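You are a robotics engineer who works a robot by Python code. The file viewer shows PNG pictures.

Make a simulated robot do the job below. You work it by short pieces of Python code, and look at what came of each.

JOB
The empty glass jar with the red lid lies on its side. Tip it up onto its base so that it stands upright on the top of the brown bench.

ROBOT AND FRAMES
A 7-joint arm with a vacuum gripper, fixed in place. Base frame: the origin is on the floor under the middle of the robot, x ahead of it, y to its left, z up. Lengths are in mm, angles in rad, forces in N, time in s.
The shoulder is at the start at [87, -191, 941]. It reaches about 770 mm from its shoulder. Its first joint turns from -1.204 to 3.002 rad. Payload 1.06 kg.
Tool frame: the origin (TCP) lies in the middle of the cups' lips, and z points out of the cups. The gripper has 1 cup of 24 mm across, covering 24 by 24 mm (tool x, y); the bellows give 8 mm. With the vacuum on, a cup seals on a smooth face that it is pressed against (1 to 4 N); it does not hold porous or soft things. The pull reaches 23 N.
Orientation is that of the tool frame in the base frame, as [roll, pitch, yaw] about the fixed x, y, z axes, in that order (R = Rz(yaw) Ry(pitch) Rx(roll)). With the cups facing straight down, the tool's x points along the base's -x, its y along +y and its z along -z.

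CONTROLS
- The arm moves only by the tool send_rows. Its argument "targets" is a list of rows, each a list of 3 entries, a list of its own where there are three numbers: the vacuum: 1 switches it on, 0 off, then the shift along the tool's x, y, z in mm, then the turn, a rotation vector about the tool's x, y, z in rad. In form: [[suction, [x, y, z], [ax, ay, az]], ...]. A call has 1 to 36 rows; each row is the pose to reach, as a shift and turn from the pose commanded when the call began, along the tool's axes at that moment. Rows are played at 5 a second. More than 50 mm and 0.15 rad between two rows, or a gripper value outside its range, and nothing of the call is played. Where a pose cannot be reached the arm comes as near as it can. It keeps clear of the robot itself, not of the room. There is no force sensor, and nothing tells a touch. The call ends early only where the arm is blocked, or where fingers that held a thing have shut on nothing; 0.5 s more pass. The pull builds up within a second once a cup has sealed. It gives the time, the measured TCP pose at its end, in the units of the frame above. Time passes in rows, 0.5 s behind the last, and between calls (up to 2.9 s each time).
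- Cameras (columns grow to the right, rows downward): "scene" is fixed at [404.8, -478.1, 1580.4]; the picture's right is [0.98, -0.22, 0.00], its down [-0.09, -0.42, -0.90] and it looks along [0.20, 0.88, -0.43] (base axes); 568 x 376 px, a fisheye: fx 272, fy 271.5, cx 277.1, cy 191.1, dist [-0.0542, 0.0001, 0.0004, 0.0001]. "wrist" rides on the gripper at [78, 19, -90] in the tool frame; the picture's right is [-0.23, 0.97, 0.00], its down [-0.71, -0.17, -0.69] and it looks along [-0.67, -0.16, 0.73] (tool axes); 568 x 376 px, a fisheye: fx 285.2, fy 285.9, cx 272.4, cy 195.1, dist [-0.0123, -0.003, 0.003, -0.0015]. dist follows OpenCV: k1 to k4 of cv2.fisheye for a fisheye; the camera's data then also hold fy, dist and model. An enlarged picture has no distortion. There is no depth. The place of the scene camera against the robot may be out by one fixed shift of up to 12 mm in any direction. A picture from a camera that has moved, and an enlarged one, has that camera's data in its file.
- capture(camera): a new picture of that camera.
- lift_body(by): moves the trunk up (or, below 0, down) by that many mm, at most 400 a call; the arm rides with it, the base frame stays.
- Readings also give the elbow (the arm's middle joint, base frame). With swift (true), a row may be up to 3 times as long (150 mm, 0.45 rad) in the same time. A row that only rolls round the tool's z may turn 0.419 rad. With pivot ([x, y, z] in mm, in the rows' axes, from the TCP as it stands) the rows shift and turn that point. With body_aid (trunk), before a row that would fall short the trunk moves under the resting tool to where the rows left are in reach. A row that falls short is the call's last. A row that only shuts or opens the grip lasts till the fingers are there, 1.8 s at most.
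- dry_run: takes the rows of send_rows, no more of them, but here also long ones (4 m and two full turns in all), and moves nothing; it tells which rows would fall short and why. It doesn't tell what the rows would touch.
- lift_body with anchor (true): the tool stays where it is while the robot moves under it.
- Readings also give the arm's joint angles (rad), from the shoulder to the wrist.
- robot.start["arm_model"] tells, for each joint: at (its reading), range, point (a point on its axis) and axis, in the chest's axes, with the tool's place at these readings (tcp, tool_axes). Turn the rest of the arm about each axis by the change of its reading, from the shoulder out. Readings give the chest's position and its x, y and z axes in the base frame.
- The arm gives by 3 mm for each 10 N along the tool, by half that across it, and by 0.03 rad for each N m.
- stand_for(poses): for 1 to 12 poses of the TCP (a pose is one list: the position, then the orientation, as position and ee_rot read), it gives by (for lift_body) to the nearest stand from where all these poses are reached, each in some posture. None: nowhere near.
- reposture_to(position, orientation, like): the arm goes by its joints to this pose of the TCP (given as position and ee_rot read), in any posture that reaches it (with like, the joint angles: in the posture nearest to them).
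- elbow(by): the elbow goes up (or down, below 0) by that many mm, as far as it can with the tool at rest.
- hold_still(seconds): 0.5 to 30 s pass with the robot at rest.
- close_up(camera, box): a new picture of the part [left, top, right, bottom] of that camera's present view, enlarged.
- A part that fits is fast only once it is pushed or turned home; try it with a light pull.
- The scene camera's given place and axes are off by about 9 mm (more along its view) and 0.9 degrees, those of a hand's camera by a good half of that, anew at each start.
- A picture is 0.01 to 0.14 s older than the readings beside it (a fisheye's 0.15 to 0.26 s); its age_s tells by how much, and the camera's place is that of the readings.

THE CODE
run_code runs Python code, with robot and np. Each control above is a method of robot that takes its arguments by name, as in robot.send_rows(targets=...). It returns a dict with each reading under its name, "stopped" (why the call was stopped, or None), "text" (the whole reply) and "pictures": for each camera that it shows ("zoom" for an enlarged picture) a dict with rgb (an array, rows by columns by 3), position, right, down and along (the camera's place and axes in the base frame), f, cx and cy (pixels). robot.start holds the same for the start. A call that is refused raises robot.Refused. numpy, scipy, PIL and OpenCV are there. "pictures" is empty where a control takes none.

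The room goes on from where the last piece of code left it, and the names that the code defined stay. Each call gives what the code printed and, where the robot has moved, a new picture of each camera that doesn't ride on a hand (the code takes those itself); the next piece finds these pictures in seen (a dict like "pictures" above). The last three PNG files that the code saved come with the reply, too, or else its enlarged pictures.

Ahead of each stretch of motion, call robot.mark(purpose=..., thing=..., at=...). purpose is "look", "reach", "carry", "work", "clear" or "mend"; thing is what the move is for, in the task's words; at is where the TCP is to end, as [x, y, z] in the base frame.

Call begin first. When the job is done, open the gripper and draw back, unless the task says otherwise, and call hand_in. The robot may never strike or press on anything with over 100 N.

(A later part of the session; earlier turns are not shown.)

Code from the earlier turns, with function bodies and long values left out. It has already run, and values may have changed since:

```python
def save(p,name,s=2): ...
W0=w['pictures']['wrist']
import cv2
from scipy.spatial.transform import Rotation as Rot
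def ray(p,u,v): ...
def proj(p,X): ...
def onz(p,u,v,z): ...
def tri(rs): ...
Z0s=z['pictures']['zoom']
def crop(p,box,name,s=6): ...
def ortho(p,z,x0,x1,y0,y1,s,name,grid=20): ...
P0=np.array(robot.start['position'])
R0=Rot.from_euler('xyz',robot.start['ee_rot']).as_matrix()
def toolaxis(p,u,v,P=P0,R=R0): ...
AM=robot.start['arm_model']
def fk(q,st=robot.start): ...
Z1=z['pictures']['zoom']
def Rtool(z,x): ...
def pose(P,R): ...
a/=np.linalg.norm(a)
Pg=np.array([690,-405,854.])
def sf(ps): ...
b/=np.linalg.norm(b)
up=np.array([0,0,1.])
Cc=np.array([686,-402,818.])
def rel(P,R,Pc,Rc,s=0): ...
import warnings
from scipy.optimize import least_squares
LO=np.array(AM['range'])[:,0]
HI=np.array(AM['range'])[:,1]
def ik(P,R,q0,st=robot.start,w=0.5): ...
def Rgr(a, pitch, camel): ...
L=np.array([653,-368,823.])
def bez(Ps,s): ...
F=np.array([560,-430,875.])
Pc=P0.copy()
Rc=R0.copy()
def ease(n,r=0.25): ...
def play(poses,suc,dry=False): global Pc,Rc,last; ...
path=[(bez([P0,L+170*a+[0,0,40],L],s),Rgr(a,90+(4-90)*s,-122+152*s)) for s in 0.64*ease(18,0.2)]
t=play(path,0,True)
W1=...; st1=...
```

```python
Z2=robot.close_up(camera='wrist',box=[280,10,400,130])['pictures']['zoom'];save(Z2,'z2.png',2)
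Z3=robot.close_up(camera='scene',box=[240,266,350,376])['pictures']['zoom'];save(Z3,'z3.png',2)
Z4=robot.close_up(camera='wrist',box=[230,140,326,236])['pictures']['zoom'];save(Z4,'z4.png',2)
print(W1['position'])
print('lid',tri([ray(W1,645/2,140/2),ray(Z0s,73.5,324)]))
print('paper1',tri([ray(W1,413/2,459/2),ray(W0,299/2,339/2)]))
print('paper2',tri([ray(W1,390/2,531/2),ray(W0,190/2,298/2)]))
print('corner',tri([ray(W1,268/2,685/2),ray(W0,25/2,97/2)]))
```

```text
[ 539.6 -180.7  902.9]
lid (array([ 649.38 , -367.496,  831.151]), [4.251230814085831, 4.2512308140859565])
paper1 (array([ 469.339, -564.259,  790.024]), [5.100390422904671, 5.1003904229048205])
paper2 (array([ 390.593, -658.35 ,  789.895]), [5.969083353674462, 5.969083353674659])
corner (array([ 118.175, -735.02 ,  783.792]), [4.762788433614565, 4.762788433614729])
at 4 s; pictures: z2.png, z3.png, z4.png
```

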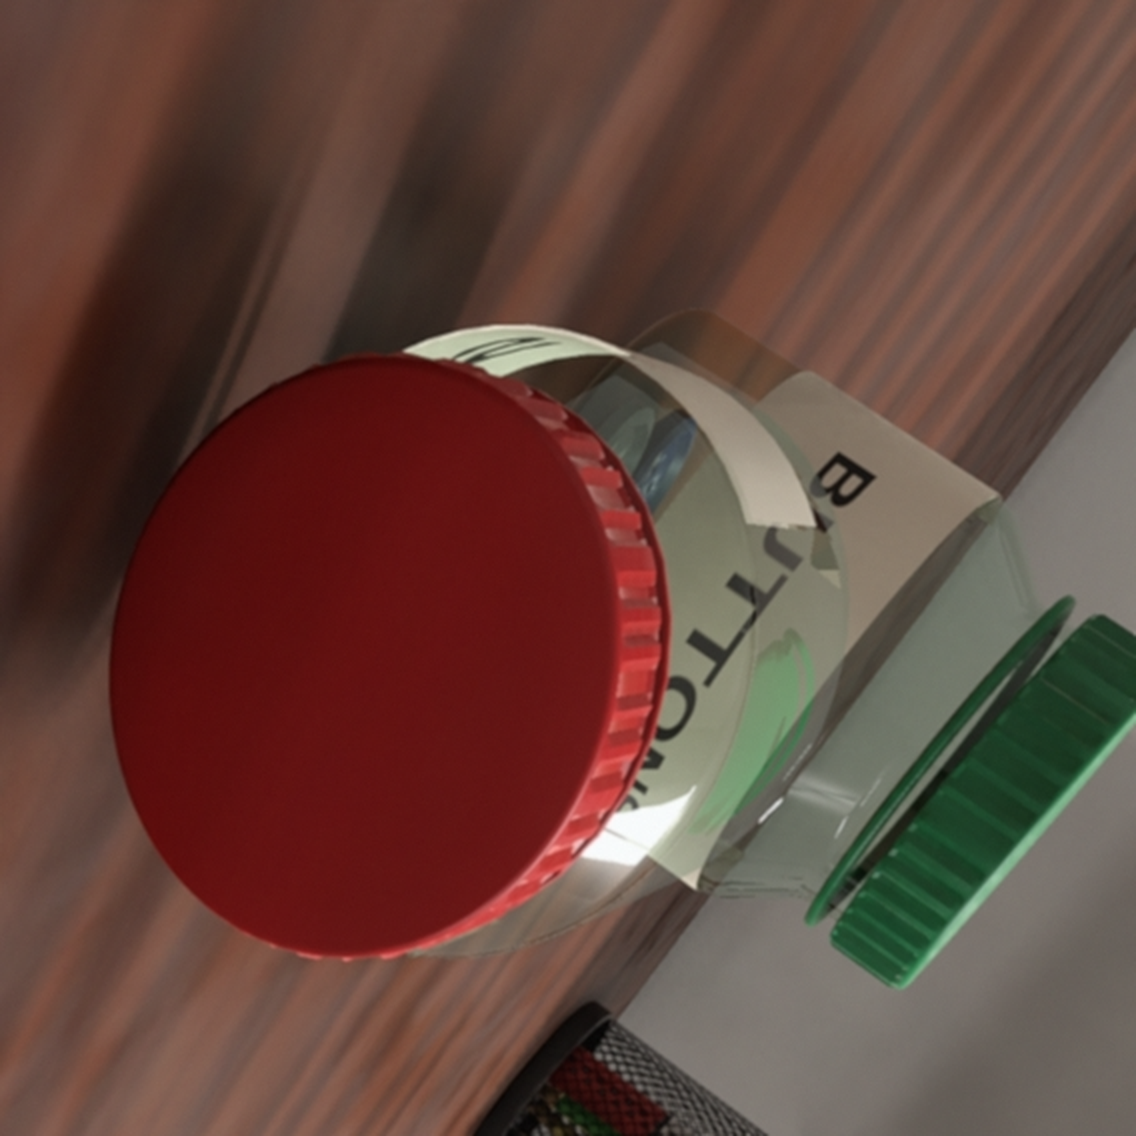

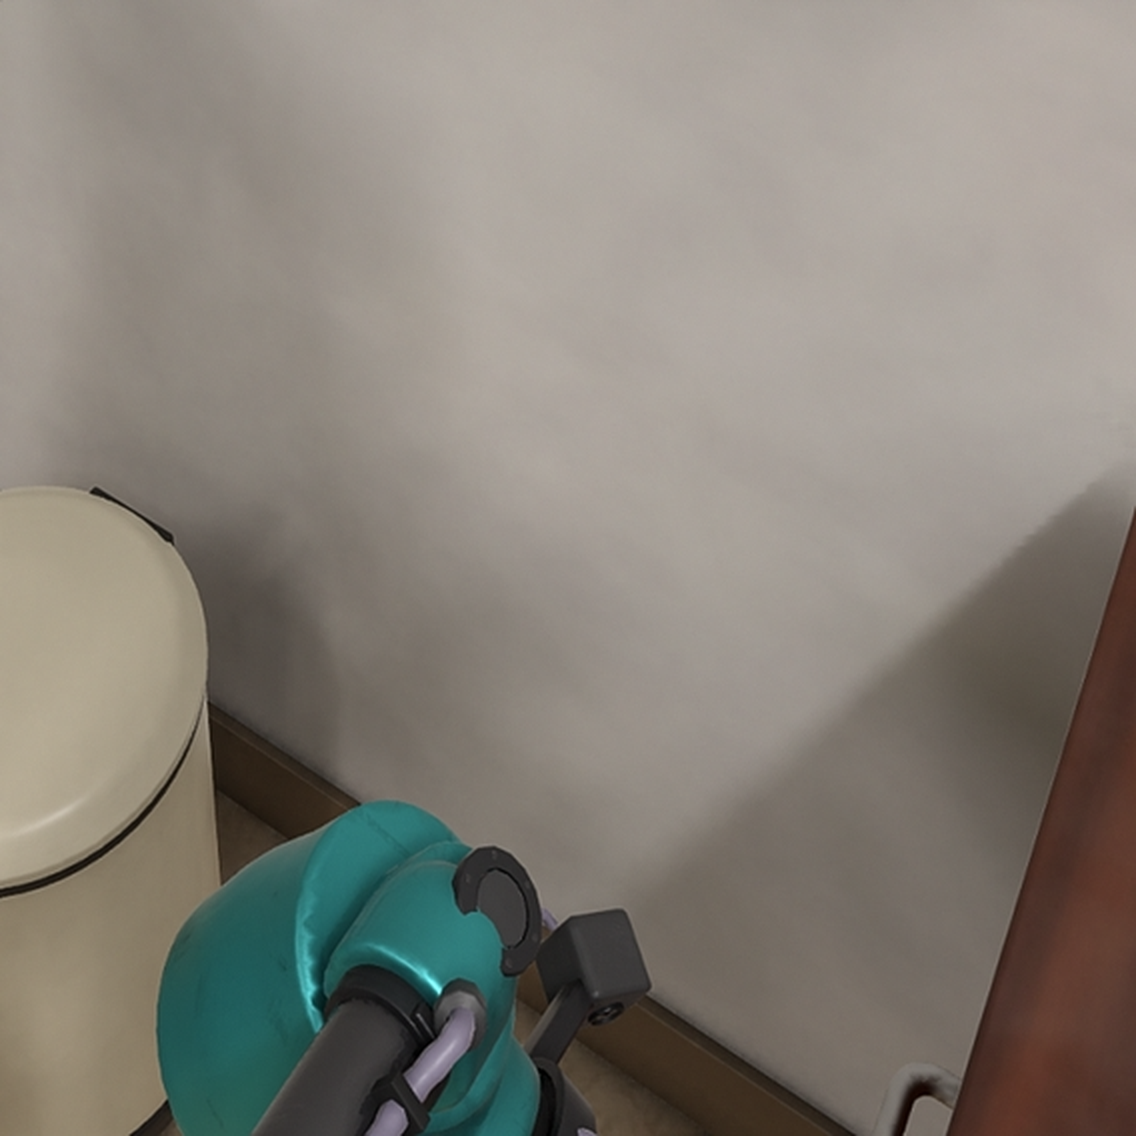

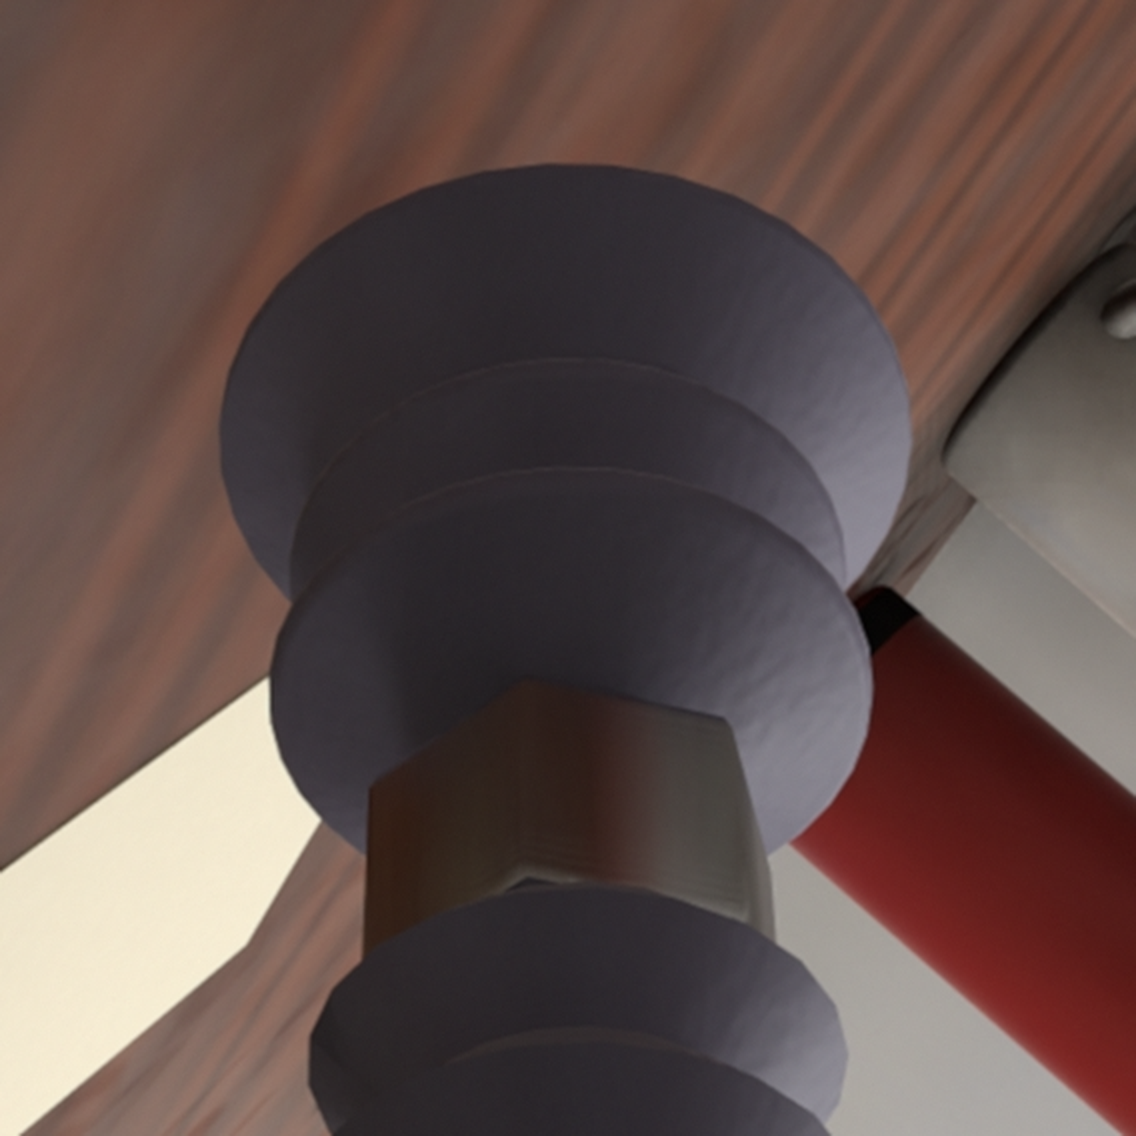

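```python
Z5=robot.close_up(camera='wrist',box=[110,190,280,360])['pictures']['zoom'];save(Z5,'z5.png',2)
W1b=robot.capture(camera='wrist')['pictures']['wrist'];print(W1b['position'],W1['position'],W1b['along'],W1['along'],Z2['position'])
g=lambda p:cv2.cvtColor(p['rgb'],cv2.COLOR_RGB2GRAY).astype(np.float32)
print(cv2.phaseCorrelate(g(W1)[10:130,270:430],g(W1b)[10:130,270:430]))
crop(W0,(0,20,200,240),'c0.png',5)
crop(W0,(220,90,440,290),'c1.png',5)
```

```text
[ 539.6 -180.7  902.9] [ 539.6 -180.7  902.9] [ 0.079 -0.98  -0.183] [ 0.079 -0.98  -0.183] [ 539.6 -180.7  902.9]
((0.0043633857387845865, -0.009411745154238815), 0.9721006480852763)
at 4 s; pictures: z5.png, c0.png, c1.png
```

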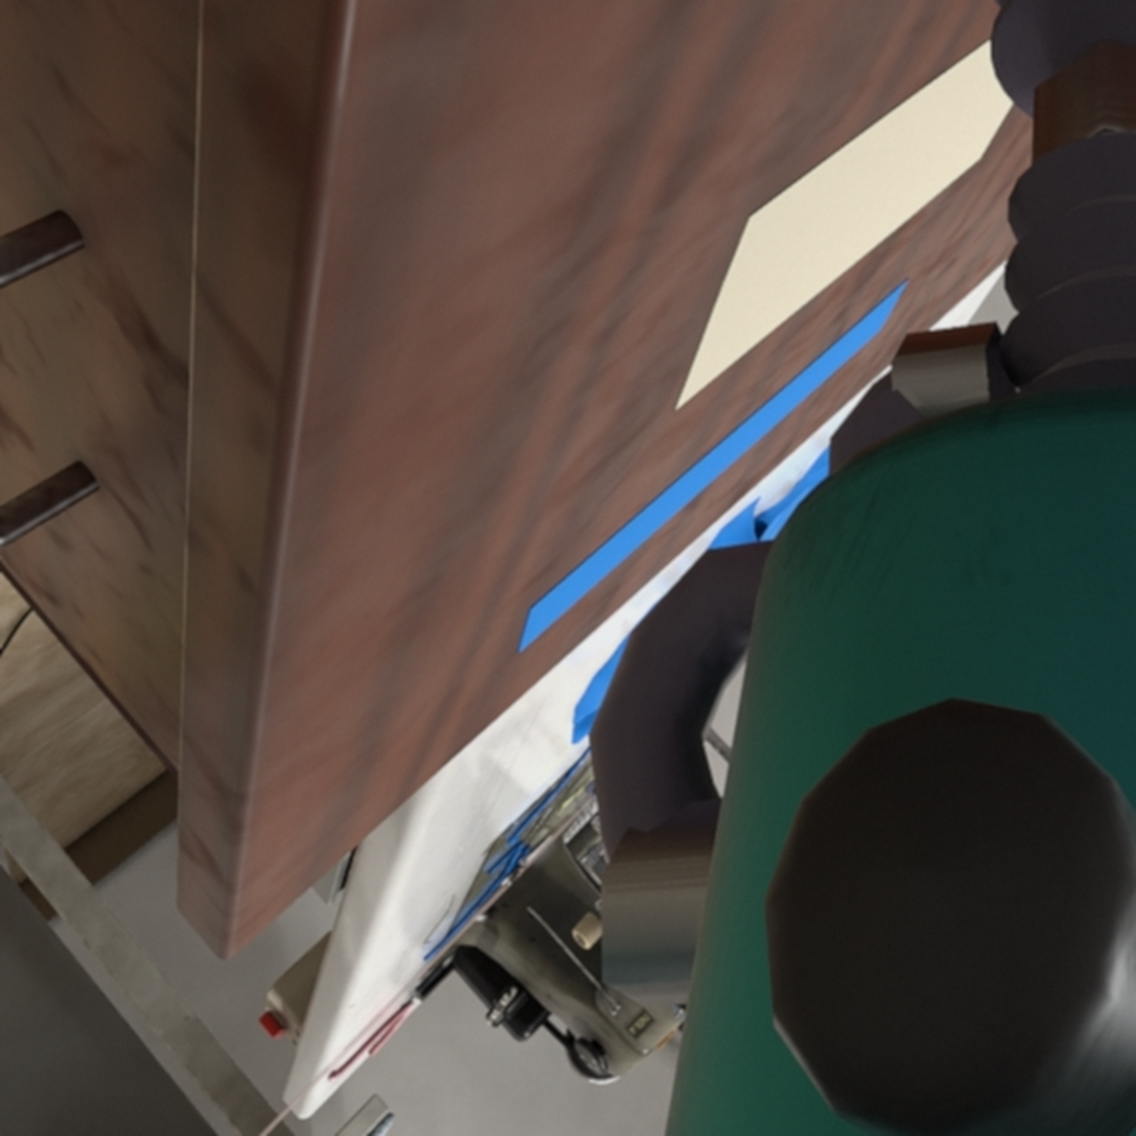

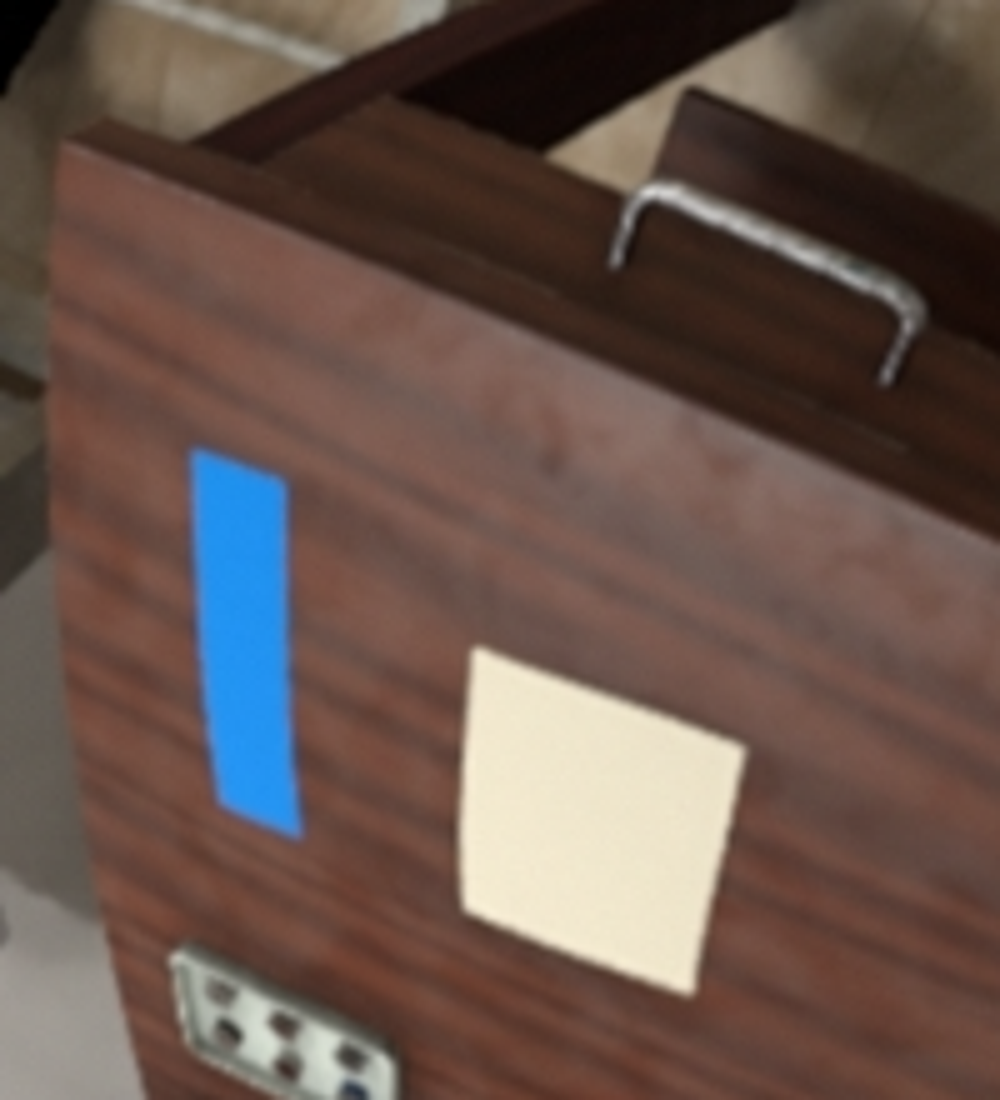

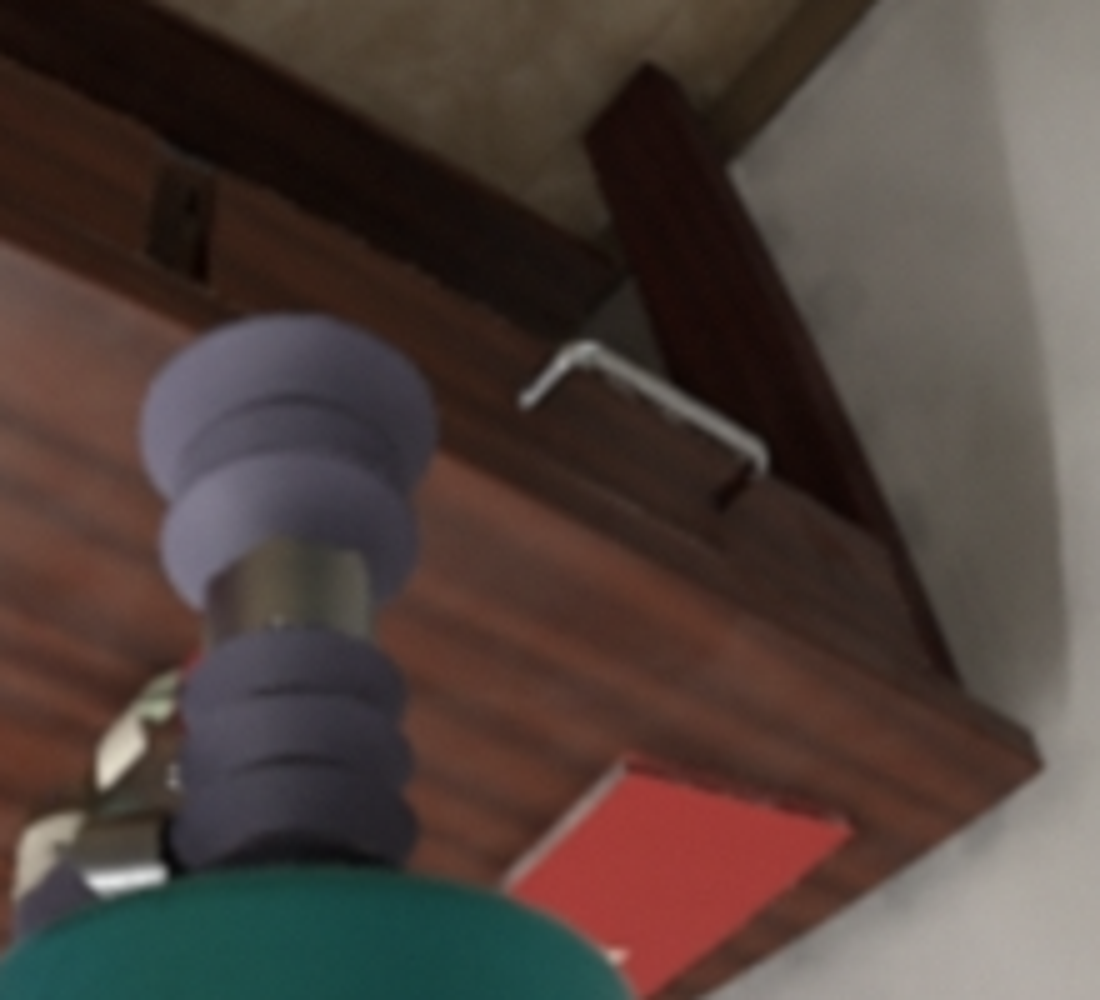

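```python
def px(pts,s,off=(0,0)): return (np.atleast_2d(np.array(pts,float))+0.5)/s-0.5+np.array(off)
def camR(p):
    M=np.stack([p['right'],p['down'],p['along']],1);U,_,V=np.linalg.svd(M);return U@V
def cdirs(p,uv):
    M=np.stack([p['right'],p['down'],p['along']],1)
    D=np.array([np.linalg.solve(M,ray(p,u,v)[1]) for u,v in uv]);return D/np.linalg.norm(D,axis=1)[:,None]
def corr(p,e,e2=None):
    M=camR(p);o=np.array(p['position'])+M@e[:3];M=M@Rot.from_rotvec(e[3:]).as_matrix()
    if e2 is not None: o=o+e2[:3];M=Rot.from_rotvec(e2[3:]).as_matrix()@M
    q=dict(p);q.update(position=o,right=M[:,0],down=M[:,1],along=M[:,2]);return q
views={'w0':W0,'w1':W1,'s':Z0s}
def O(view,p,pts,s=1,off=(0,0)): return (view,cdirs(p,px(pts,s,off)))
c0=lambda *q:O('w0',W0,q,5,(0,20)); c1=lambda *q:O('w0',W0,q,5,(220,90)); z5=lambda *q:O('w1',Z5,q,2); sc=lambda *q:O('s',Z0s,q); scc=lambda *q:O('s',Z0s,q,5,(50,280)); z2=lambda *q:O('w1',Z2,q,2)
PTS={'p1':(1,[c0((747,746)),z5((749,216))]),'p2':(1,[c0((473,644)),z5((676,410))]),'p3':(1,[c0((463,910)),z5((980,160))]),
 't1':(1,[c0((287,479)),z5((530,608))]),'t2':(1,[c0((190,447)),z5((520,654))]),'t3':(1,[c0((303,840)),z5((908,280))]),
 'cR':(1,[c0((60,139)),z5((228,962))]),'cL':(1,[c1((1045,768)),sc((54,95.5))]),
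 'h1':(0,[c0((885,383)),z5((72,229))]),'h2':(0,[c0((616,266)),z5((88,476))]),
 'b1':(0,[c1((853,828)),sc((80,132))]),'b2':(0,[c1((628,768)),sc((79,198))]),
 'lab1':(0,[z2((748,524)),scc((224,325))]),'lab2':(0,[z2((815,527)),scc((356,418))]),}
lidobs=[z2((110,680),(120,590),(150,510),(200,438),(270,385),(122,760),(165,850),(230,922),(340,954),(440,930),(520,865),(580,770),(612,680),(616,610),(595,520),(550,440),(480,382),(390,357)),
        scc((138,92),(115,160),(98,240),(91,320))]
labobs=[z2((407,349),(450,332),(500,325),(560,329),(630,354),(690,402),(730,470),(748,524)),scc((268,160),(247,210),(230,280),(224,325),(248,460),(231,492))]
lab2obs=[z2((815,527),(795,470),(760,420),(710,380)),scc((402,264),(375,320),(356,418),(391,577),(374,612))]
botobs=[scc((503,400),(510,470),(503,570),(488,650))]
cupD=cdirs(Z4,px([(220,435),(235,360),(275,288),(350,220),(450,178),(570,163),(680,177),(780,220),(860,290),(902,370),(912,440),(890,530),(245,540)],2))
R1=Rot.from_euler('xyz',st1['ee_rot']).as_matrix();P1=np.array(st1['position'])
camT=dict(position=R1.T@(W1['position']-P1),right=R1.T@W1['right'],down=R1.T@W1['down'],along=R1.T@W1['along']);print(camT, R0.T@(W0['position']-P0))
tealD=cdirs(W0,px([(424,585),(409,748),(694,580),(718,748)],2))
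belD=cdirs(Z4,px([(270,685),(873,688),(308,1053),(849,1055)],2))
def circ(o,D,C,n,r):
    # angular distance of rays from a circle
    u=np.cross(n,[0.3,0.2,0.93]);u/=np.linalg.norm(u);v=np.cross(n,u)
    t=np.linspace(0,2*np.pi,181);X=C+r*(np.outer(np.cos(t),u)+np.outer(np.sin(t),v))-o;X/=np.linalg.norm(X,axis=1)[:,None]
    Mi=X[:-1]+X[1:];Mi/=np.linalg.norm(Mi,axis=1)[:,None]
    i=np.argmax(D@Mi.T,1);N=np.cross(X[i],X[i+1]);N/=np.linalg.norm(N,axis=1)[:,None]
    return (N*D).sum(1)
def bundle(verbose=True):
    par={'ew':np.zeros(6),'es':np.zeros(6),'zt':np.array([786.]),'L':np.array([650,-367,826.]),'ax':np.array([np.arctan2(a[1],a[0]),0]),'jar':np.array([30,36,30,65,90.]),'cup':np.array([12.,0])}
    for v in views:
        if v!='s': par['e'+v]=np.zeros(6)
    for k,(t,obs) in PTS.items(): par[k]=tri([(views[v]['position'],camR(views[v])@D[0]) for v,D in obs])[0]
    keys=list(par);sz=np.cumsum([0]+[len(par[k]) for k in keys])
    un=lambda x:{k:x[sz[i]:sz[i+1]] for i,k in enumerate(keys)}
    def f(x,det=False):
        p=un(x);r={};C={}
        for v in views:
            q=corr(views[v],p['es']) if v=='s' else corr(views[v],p['ew'],p['e'+v])
            C[v]=(q['position'],np.stack([q['right'],q['down'],q['along']],1))
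            if v!='s': r['e'+v]=p['e'+v]/np.r_[[0.7]*3,[0.0015]*3]
        r['pw']=p['ew']/np.r_[3,3,4,[0.006]*3];r['ps']=p['es']/np.r_[7,7,10,[0.01]*3]
        for k,(t,obs) in PTS.items():
            rr=[]
            for v,D in obs:
                o,M=C[v];d=p[k]-o;rr+=list(np.cross(d/np.linalg.norm(d),M@D[0])/0.0016)
            if t: rr.append((p[k][2]-p['zt'][0])/0.5)
            r[k]=np.array(rr)
        y,pt=p['ax'];n=np.array([np.cos(y)*np.cos(pt),np.sin(y)*np.cos(pt),np.sin(pt)]);rl,rb,d1,d2,ln=p['jar']
        for nm,obs,d,rad,sg in [('lid',lidobs,0,rl,1),('lab',labobs,d1,rb,1),('lab2_',lab2obs,d2,rb,1),('bot',botobs,ln,rb-3,2)]:
            for j,(v,D) in enumerate(obs):
                o,M=C[v];r[nm+v+str(j)]=circ(o,D@M.T,p['L']-d*n,n,rad)/(0.0015*sg)
        r['rest']=np.array([(p['L'][2]-rb+0.3-p['zt'][0])/0.5,pt/0.005])
        q=corr(camT,p['ew']);o=q['position'];M=camR(q)
        r['cup']=np.r_[circ(o,cupD@M.T,np.array([0,0,p['cup'][1]]),up,p['cup'][0])/0.001,(p['cup']-[12,0])/[0.3,0.7]]
        def dist(D):
            D=D@M.T;return np.abs(o[0]*D[:,1]-o[1]*D[:,0])/np.hypot(D[:,0],D[:,1])
        dd=dist(tealD);db=dist(belD);r['teal']=np.array([dd[0]-dd[2],dd[1]-dd[3],db[0]-db[1],db[2]-db[3]])/0.4
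        return r if det else np.concatenate(list(r.values()))
    s=least_squares(f,np.concatenate([par[k] for k in keys]),x_scale='jac',loss='soft_l1',f_scale=2,max_nfev=60)
    p=un(s.x);sd=un(np.sqrt(np.diag(np.linalg.inv(s.jac.T@s.jac))))
    if verbose:
        for k in keys: print(k,p[k],'+-',sd[k])
        print({k:round(float(np.sqrt((v**2).mean())),1) for k,v in f(s.x,True).items()})
    return p
B=bundle()
```

```text
{'position': array([ 79.513,  19.313, -89.925]), 'right': array([-0.237,  0.972,  0.002]), 'down': array([-0.708, -0.171, -0.685]), 'along': array([-0.665, -0.164,  0.728])} [ 77.393  17.885 -90.589]
ew [-2.101  4.599  4.492 -0.006  0.001 -0.003] +- [0.324 0.648 2.097 0.003 0.003 0.003]
es [ 2.979  1.212 15.895 -0.014 -0.001 -0.   ] +- [5.245 6.174 6.089 0.007 0.006 0.007]
zt [799.877] +- [1.895]
L [ 644.219 -367.119  833.188] +- [1.943 3.068 1.468]
ax [ 2.354 -0.001] +- [0.008 0.004]
jar [28.183 33.688 37.011 72.588 95.072] +- [0.474 0.578 0.817 1.14  1.613]
cup [12.264 -0.149] +- [0.223 0.686]
ew0 [ 0.134  0.04   0.302  0.    -0.001  0.001] +- [0.694 0.68  0.708 0.001 0.001 0.001]
ew1 [-0.174 -0.082 -0.263  0.001  0.001 -0.001] +- [0.696 0.681 0.704 0.001 0.001 0.001]
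p1 [ 467.065 -559.099  799.988] +- [1.129 2.272 1.824]
p2 [ 390.23  -650.971  799.85 ] +- [1.509 2.738 1.908]
p3 [ 509.872 -754.388  800.123] +- [1.574 3.639 1.972]
t1 [ 296.329 -691.983  799.73 ] +- [1.928 3.025 1.945]
t2 [ 263.672 -732.623  799.85 ] +- [2.135 3.372 1.967]
t3 [ 447.817 -821.119  800.096] +- [1.81  4.084 1.997]
cR [ 126.416 -718.71   799.601] +- [2.874 3.552 1.982]
cL [850.614   9.486 799.856] +- [4.342 3.285 1.967]
h1 [ 378.603 -484.941  710.432] +- [1.455 1.766 2.173]
h2 [ 294.621 -569.293  710.434] +- [1.888 2.27  2.405]
b1 [ 853.238 -102.67   809.582] +- [5.497 3.098 4.221]
b2 [ 766.343 -220.155  807.606] +- [4.34  2.405 4.116]
lab1 [ 699.526 -387.195  849.515] +- [3.775 4.635 1.611]
lab2 [ 723.649 -410.868  850.107] +- [3.468 4.139 1.49 ]
{'ew0': 0.3, 'ew1': 0.4, 'pw': 1.0, 'ps': 0.9, 'p1': 0.3, 'p2': 0.4, 'p3': 0.4, 't1': 0.4, 't2': 0.2, 't3': 0.5, 'cR': 0.6, 'cL': 0.1, 'h1': 0.2, 'h2': 0.6, 'b1': 0.4, 'b2': 0.1, 'lab1': 12.8, 'lab2': 12.0, 'lidw10': 0.7, 'lids1': 0.6, 'labw10': 0.3, 'labs1': 0.9, 'lab2_w10': 0.2, 'lab2_s1': 1.0, 'bots0': 0.2, 'rest': 0.1, 'cup': 0.6, 'teal': 0.7}
at 4 s; pictures: none, as the robot has not moved
```

```python
del PTS['lab1'],PTS['lab2']
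B=bundle()
e=B['cL']-B['cR'];e[2]=0;e/=np.linalg.norm(e);nin=np.array([e[1],-e[0],0]);print(e,nin,'lid from edge',(B['L']-B['cR'])@nin)
Sc=corr(Z0s,B['es'])
ortho(Sc,B['L'][2],600,840,-540,-320,4,'o.png')
W1c=corr(Z2,B['ew'],B['ew1'])
print('green lid',tri([ray(corr(W1,B['ew'],B['ew1']),818/2,193/2),ray(Sc,220,414)]))
# wrist size from the scene picture
Z1c=corr(Z1,B['es'])
for n,u,v in [('flange',888,660),('flange2',850,790),('boxTL',945,643),('boxTR',935,800),('boxBL',970,740),('boxBR',957,895),('cup',873,990)]:
    print(n,toolaxis(Z1c,u/2,v/2),[ (R0.T@(onz(Z1c,u/2,v/2,P0[2]+h)-P0)).round(0) for h in (60,80,100,120)])
Z3c=corr(Z3,B['es'])
for n,u,v in [('a',158,1010),('b',190,915),('c',530,1050),('d',555,1065),('e',595,1125),('f',515,1010)]: print(n,toolaxis(Z3c,u/2,v/2,P1,R1))
```

```text
ew [-2.119  4.885  3.159 -0.005  0.001 -0.003] +- [0.326 0.646 2.136 0.003 0.003 0.003]
es [ 2.793  4.266 10.569 -0.008 -0.001  0.   ] +- [5.215 6.284 5.711 0.007 0.006 0.007]
zt [799.05] +- [1.85]
L [ 645.156 -367.273  832.77 ] +- [1.905 3.039 1.449]
ax [2.353 0.   ] +- [0.008 0.004]
jar [28.44  34.087 37.231 72.924 94.896] +- [0.46  0.548 0.801 1.123 1.589]
cup [12.396 -0.203] +- [0.229 0.691]
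ew0 [ 0.154 -0.021  0.327  0.    -0.001  0.   ] +- [0.695 0.68  0.712 0.001 0.001 0.001]
ew1 [-0.187  0.004 -0.267  0.001  0.001 -0.001] +- [0.697 0.68  0.705 0.001 0.001 0.001]
p1 [ 466.792 -560.316  799.195] +- [1.125 2.229 1.789]
p2 [ 389.65  -652.627  799.039] +- [1.495 2.691 1.866]
p3 [ 510.035 -756.562  799.262] +- [1.565 3.56  1.926]
t1 [ 295.317 -693.886  798.915] +- [1.9   2.976 1.9  ]
t2 [ 262.52  -734.782  799.024] +- [2.102 3.321 1.922]
t3 [ 447.687 -823.644  799.234] +- [1.787 3.995 1.949]
cR [ 124.532 -720.937  798.781] +- [2.822 3.509 1.936]
cL [851.611  10.364 799.018] +- [4.256 3.315 1.922]
h1 [ 377.736 -485.662  709.258] +- [1.449 1.763 2.142]
h2 [ 293.445 -570.475  709.258] +- [1.872 2.264 2.367]
b1 [ 854.215 -102.273  808.54 ] +- [5.423 3.124 4.183]
b2 [ 766.606 -220.3    806.839] +- [4.251 2.424 4.06 ]
{'ew0': 0.3, 'ew1': 0.4, 'pw': 0.9, 'ps': 0.6, 'p1': 0.4, 'p2': 0.4, 'p3': 0.4, 't1': 0.3, 't2': 0.2, 't3': 0.4, 'cR': 0.6, 'cL': 0.2, 'h1': 0.3, 'h2': 0.6, 'b1': 0.3, 'b2': 0.3, 'lidw10': 0.7, 'lids1': 0.3, 'labw10': 0.3, 'labs1': 0.4, 'lab2_w10': 0.1, 'lab2_s1': 0.4, 'bots0': 0.1, 'rest': 0.1, 'cup': 0.6, 'teal': 0.7}
[0.705 0.709 0.   ] [ 0.709 -0.705  0.   ] lid from edge 119.84739201789237
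green lid (array([ 757.75 , -477.172,  894.643]), [0.09656383366938177, 0.09656383366929815])
flange (array([-28.672,  12.083, -82.86 ]), np.float64(31.11408980770611)) [array([-24.,  24., -60.]), array([-28.,  14., -80.]), array([ -33.,    3., -100.]), array([ -37.,   -8., -120.])]
flange2 (array([-15.111,   7.527, -45.54 ]), np.float64(16.88168443539528)) [array([-19.,   1., -60.]), array([-23.,  -9., -80.]), array([ -28.,  -18., -100.]), array([ -33.,  -28., -120.])]
boxTL (array([-39.833,  14.465, -79.649]), np.float64(42.37837672466742)) [array([-36.,  25., -60.]), array([-40.,  14., -80.]), array([ -44.,    4., -100.]), array([ -48.,   -7., -120.])]
boxTR (array([-29.338,  12.259, -22.295]), np.float64(31.796042576378078)) [array([-37.,  -5., -60.]), array([-40., -14., -80.]), array([ -44.,  -24., -100.]), array([ -48.,  -33., -120.])]
boxBL (array([-39.443,  14.401, -39.223]), np.float64(41.98942563587447)) [array([-43.,   4., -60.]), array([-47.,  -5., -80.]), array([ -50.,  -15., -100.]), array([ -54.,  -25., -120.])]
boxBR (array([-27.906,  11.876,  22.147]), np.float64(30.32822838778378)) [array([-43., -23., -60.]), array([-46., -31., -80.]), array([ -50.,  -39., -100.]), array([ -53.,  -48., -120.])]
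cup (array([-6.879,  3.778, 36.563]), np.float64(7.848245908780724)) [array([-28., -34., -60.]), array([-32., -42., -80.]), array([ -36.,  -50., -100.]), array([ -41.,  -57., -120.])]
a (array([ -16.964,  -25.52 , -209.845]), np.float64(30.643569161474794))
b (array([  -6.115,   -9.84 , -218.18 ]), np.float64(11.585069830620878))
c (array([  14.432,   27.184, -128.928]), np.float64(30.777459157397775))
d (array([  15.429,   29.33 , -121.633]), np.float64(33.14012784711468))
e (array([  14.697,   27.749, -104.693]), np.float64(31.40052705235548))
f (array([  15.841,   30.23 , -138.034]), np.float64(34.12904116218279))
at 4 s; pictures: o.png
```

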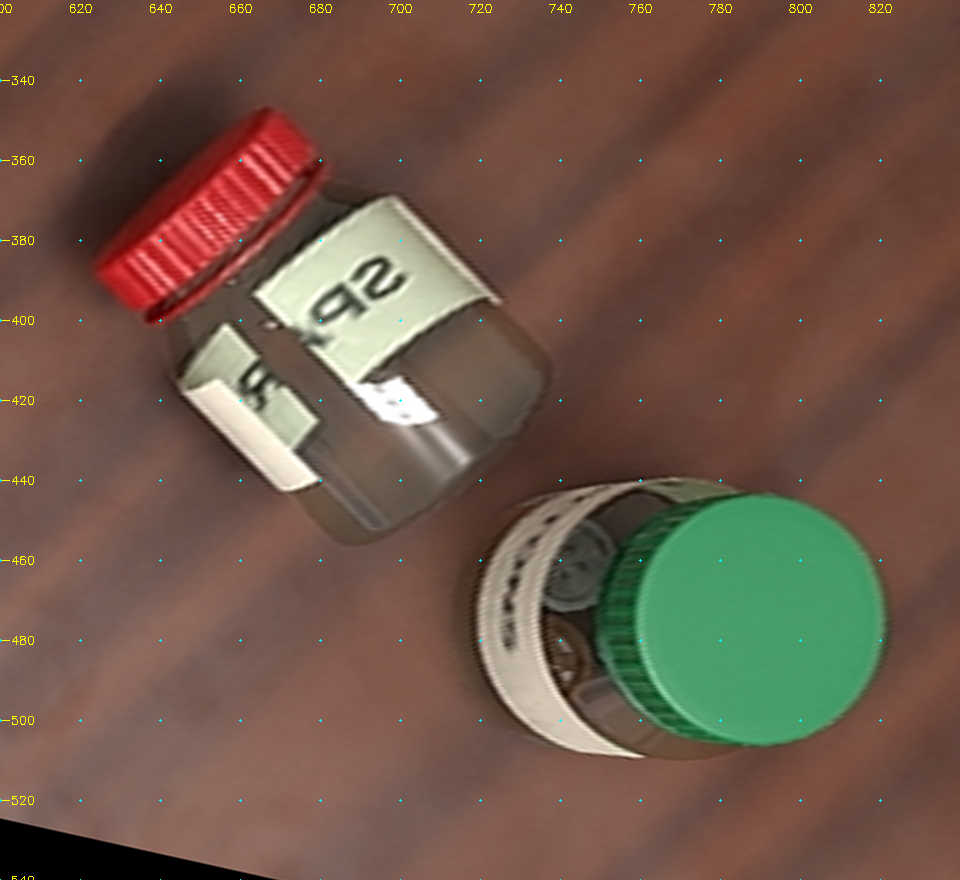

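```python
a=np.array([np.cos(B['ax'][0]),np.sin(B['ax'][0]),0]);b=np.cross(a,up)
G=B['L']+[0,0,5.];Rg=Rgr(a,2.5,35)
def slerp(Ra,Rb,s): return Ra@Rot.from_rotvec(s*Rot.from_matrix(Ra.T@Rb).as_rotvec()).as_matrix()
Pp=G-22*Rg[:,2]
path=[(bez([Pc,Pp+45*a+[0,0,10],Pp],s),slerp(Rc,Rg,s)) for s in ease(12,0.25)]
t=play(path+[(G+30*Rg[:,2],Rg)],0,True);print(t)
if 'every row' in t:
    robot.mark(purpose='reach',thing='the red lid of the empty glass jar',at=[float(v) for v in G])
    play(path,0);st2=last
    W2=robot.capture(camera='wrist')['pictures']['wrist'];save(W2,'w2.png')
    Z6=robot.close_up(camera='wrist',box=[170,10,380,220])['pictures']['zoom'];save(Z6,'z6.png',2)
```

```text
every row is in reach
time: 7.0
position: [628.6, -351.2, 840.4]
ee_rot: [1.62, -0.373, 0.764]
joint angles: [-0.559, 2.435, 0.897, 1.656, -2.827, 1.564, 0.808]
elbow: [319.7, -372.3, 1013.2]
joints allow a turn about the tool's z of: [2.094, -3.84]
trunk travel left (down, up): [-230.0, 262.0]
chest position: [71.4, 0.2, 952.1]
chest axes: [[0.8017, 0.0, -0.5978], [0.0, 1.0, 0.0001], [0.5978, 0.0, 0.8017]]
cmd [ 629.657 -351.689  838.73 ] err [-1.057  0.489  1.67 ] [ 0.002 -0.001  0.002]
at 7 s; pictures: scene, w2.png, z6.png
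```

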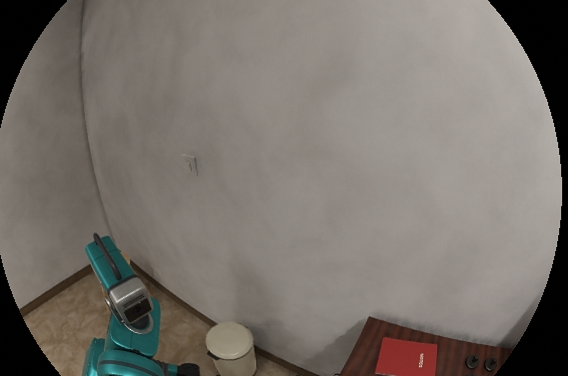

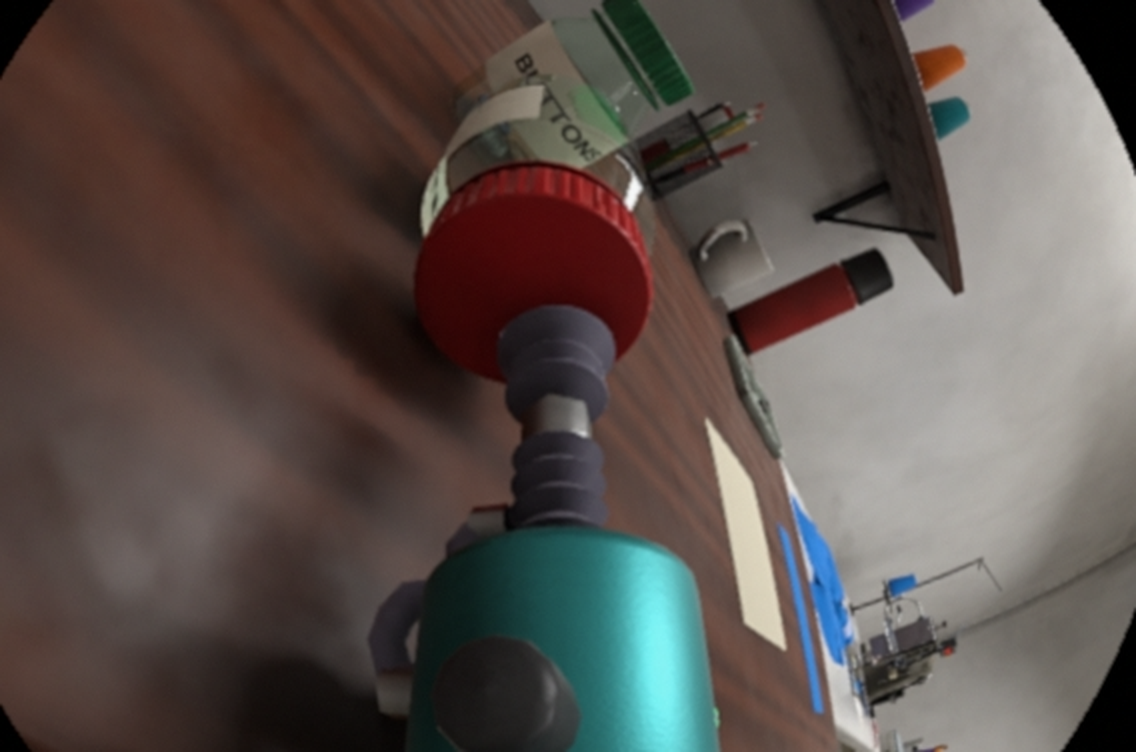

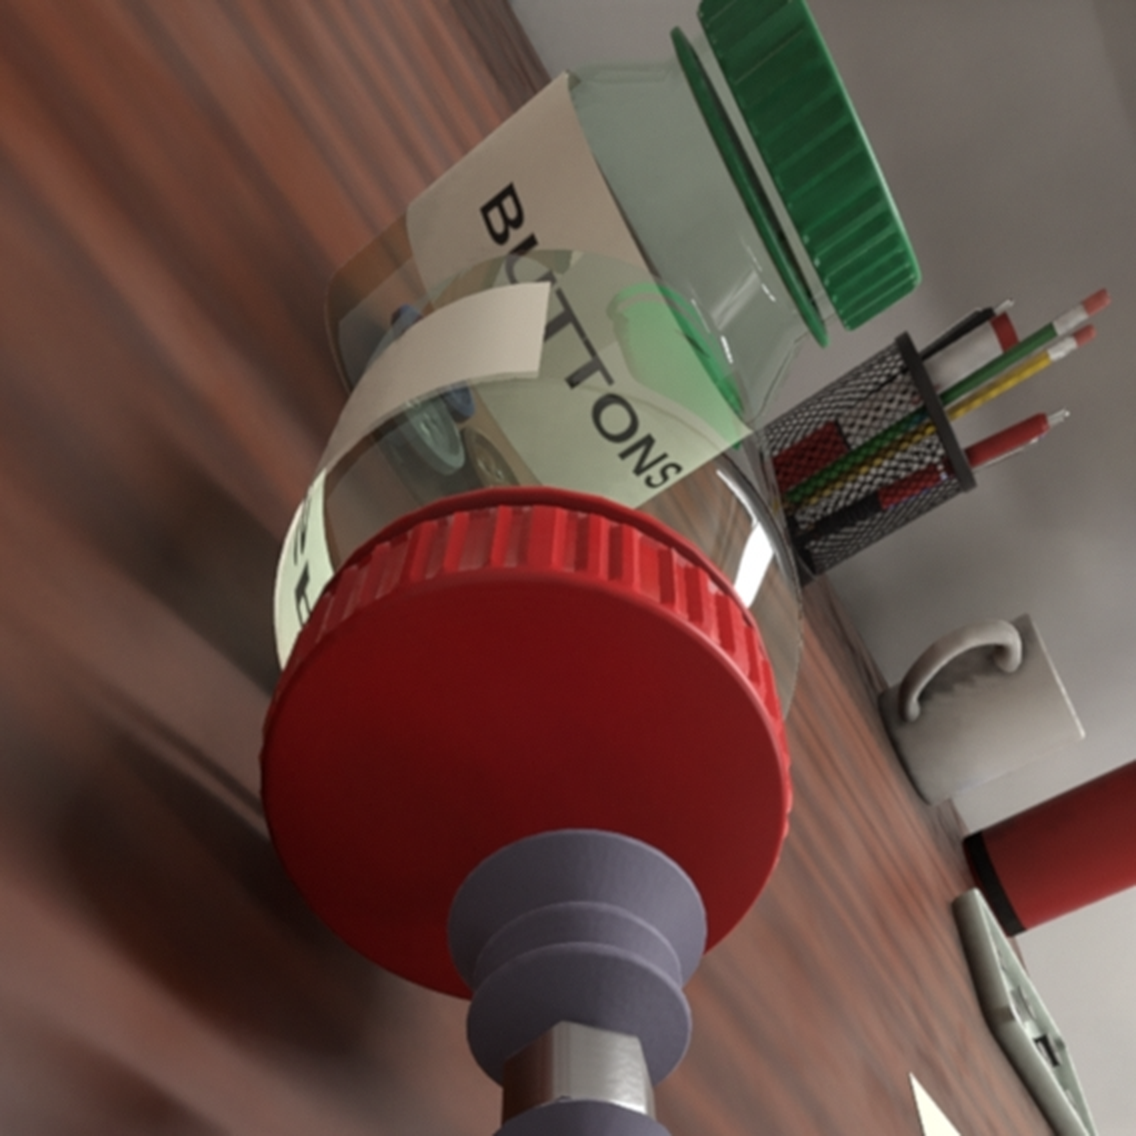

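```python
views['w2']=W2
z6=lambda *q:O('w2',Z6,q,2); w2=lambda *q:O('w2',W2,q,2)
lidobs.append(z6((264,790),(280,865),(330,935),(400,980),(460,997),(720,938),(765,878),(785,800),(770,720),(715,640),(630,590),(530,571),(430,583),(340,630),(282,700)))
labobs.append(z6((539,377),(480,380),(420,399),(370,430),(326,470),(290,530),(274,600),(281,665)))
lab2obs.append(z6((550,283),(500,286),(450,301),(410,331),(375,366)))
botobs.append(z6((470,265),(550,249),(610,258)))
PTS['p1'][1].append(w2((743,622)));PTS['p2'][1].append(w2((787,652)));PTS['p3'][1].append(w2((752,479)))
PTS['p4']=(1,[c0((694,997)),w2((705,417))])
PTS['t2'][1].append(w2((823,714)));PTS['t3'][1].append(w2((779,524)))
PTS['lab1']=(0,[z2((748,524)),z6((539,377))]);PTS['lab2']=(0,[z2((815,527)),z6((550,283))])
B=bundle()
R2=Rot.from_euler('xyz',st2['ee_rot']).as_matrix();P2=np.array(st2['position'])
print('cam in tool',R2.T@(W2['position']-P2))
a2=np.array([np.cos(B['ax'][0]),np.sin(B['ax'][0]),0])
d=B['L']-P2;print('along',-d@a2,'side',d@b,'up',d[2])
```

```text
ew [-2.458  5.247  1.082 -0.005  0.003 -0.005] +- [0.193 0.58  1.819 0.002 0.002 0.002]
es [ 3.41   4.121 11.44  -0.005 -0.001  0.002] +- [5.18  5.926 4.69  0.007 0.006 0.007]
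zt [800.262] +- [1.038]
L [ 644.477 -365.189  833.906] +- [0.841 1.764 0.849]
ax [2.357 0.003] +- [0.005 0.004]
jar [28.362 33.82  36.264 72.063 96.567] +- [0.224 0.297 0.525 0.917 1.503]
cup [12.582 -0.585] +- [0.196 0.673]
ew0 [ 0.115 -0.121  0.538 -0.001 -0.001  0.   ] +- [0.685 0.68  0.747 0.001 0.001 0.001]
ew1 [ 0.011 -1.058 -0.191  0.001  0.     0.   ] +- [0.577 0.736 0.575 0.001 0.001 0.001]
ew2 [-0.165  1.283 -0.26  -0.     0.    -0.001] +- [0.604 0.748 0.596 0.001 0.001 0.001]
p1 [ 467.79  -561.108  799.933] +- [1.002 1.664 1.031]
p2 [ 390.12  -653.162  800.219] +- [1.227 1.956 1.094]
p3 [ 512.508 -758.954  800.407] +- [1.298 2.711 1.129]
t1 [ 295.641 -694.639  800.156] +- [1.512 2.239 1.13 ]
t2 [ 262.77  -735.212  800.189] +- [1.61  2.398 1.153]
t3 [ 448.043 -823.389  800.651] +- [1.3   2.966 1.171]
cR [ 124.631 -722.142  800.043] +- [2.057 2.635 1.161]
cL [851.342  12.716 800.238] +- [3.591 2.644 1.152]
h1 [ 377.699 -485.792  710.17 ] +- [1.258 1.567 1.425]
h2 [ 293.475 -570.958  710.349] +- [1.533 1.925 1.606]
b1 [ 852.993 -100.532  810.695] +- [4.636 2.546 3.505]
b2 [ 765.053 -218.751  809.483] +- [3.236 1.872 3.046]
p4 [ 588.714 -664.193  800.403] +- [1.06  2.265 1.095]
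lab1 [ 689.885 -372.079  853.371] +- [2.23  3.44  1.123]
lab2 [ 715.309 -397.302  853.281] +- [3.368 4.724 1.285]
{'ew0': 0.4, 'ew1': 0.7, 'ew2': 0.8, 'pw': 0.9, 'ps': 0.6, 'p1': 0.8, 'p2': 0.4, 'p3': 1.1, 't1': 0.3, 't2': 0.4, 't3': 0.6, 'cR': 0.5, 'cL': 0.1, 'h1': 0.3, 'h2': 0.6, 'b1': 0.3, 'b2': 0.1, 'p4': 0.2, 'lab1': 0.4, 'lab2': 0.3, 'lidw10': 0.8, 'lids1': 0.5, 'lidw22': 1.3, 'labw10': 0.4, 'labs1': 0.5, 'labw22': 0.5, 'lab2_w10': 0.2, 'lab2_s1': 0.5, 'lab2_w22': 1.2, 'bots0': 0.9, 'botw21': 1.7, 'rest': 0.5, 'cup': 0.8, 'teal': 0.7}
cam in tool [ 76.945  19.444 -86.787]
along 21.12002515114017 side 1.3925778317065085 up -6.494086394717897
at 7 s; pictures: none, as the robot has not moved
```

```python
Ps=Pc.copy()
path=[(Ps-a*d+min(1,d/16)*(b*1.0-up*1.5),Rg) for d in [2,7,16,28,32,32,32,32]]
robot.mark(purpose='reach',thing='the red lid of the empty glass jar',at=[float(v) for v in path[-1][0]])
play(path,1);st3=last
W3=robot.capture(camera='wrist')['pictures']['wrist'];save(W3,'w3.png')
Z7=robot.close_up(camera='wrist',box=[170,30,380,240])['pictures']['zoom'];save(Z7,'z7.png',2)
```

```text
time: 8.7
position: [653.3, -373.5, 838.4]
ee_rot: [1.616, -0.375, 0.765]
joint angles: [-0.586, 2.445, 0.895, 1.524, -2.84, 1.452, 0.792]
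elbow: [324.0, -369.7, 1004.1]
joints allow a turn about the tool's z of: [2.269, -3.84]
trunk travel left (down, up): [-230.0, 262.0]
chest position: [71.3, 0.3, 952.1]
chest axes: [[0.8017, -0.0001, -0.5977], [0.0, 1.0, -0.0001], [0.5977, 0.0001, 0.8017]]
cmd [ 652.931 -373.673  837.23 ] err [0.369 0.173 1.17 ] [-0.002 -0.     0.003]
at 9 s; pictures: scene, w3.png, z7.png
```

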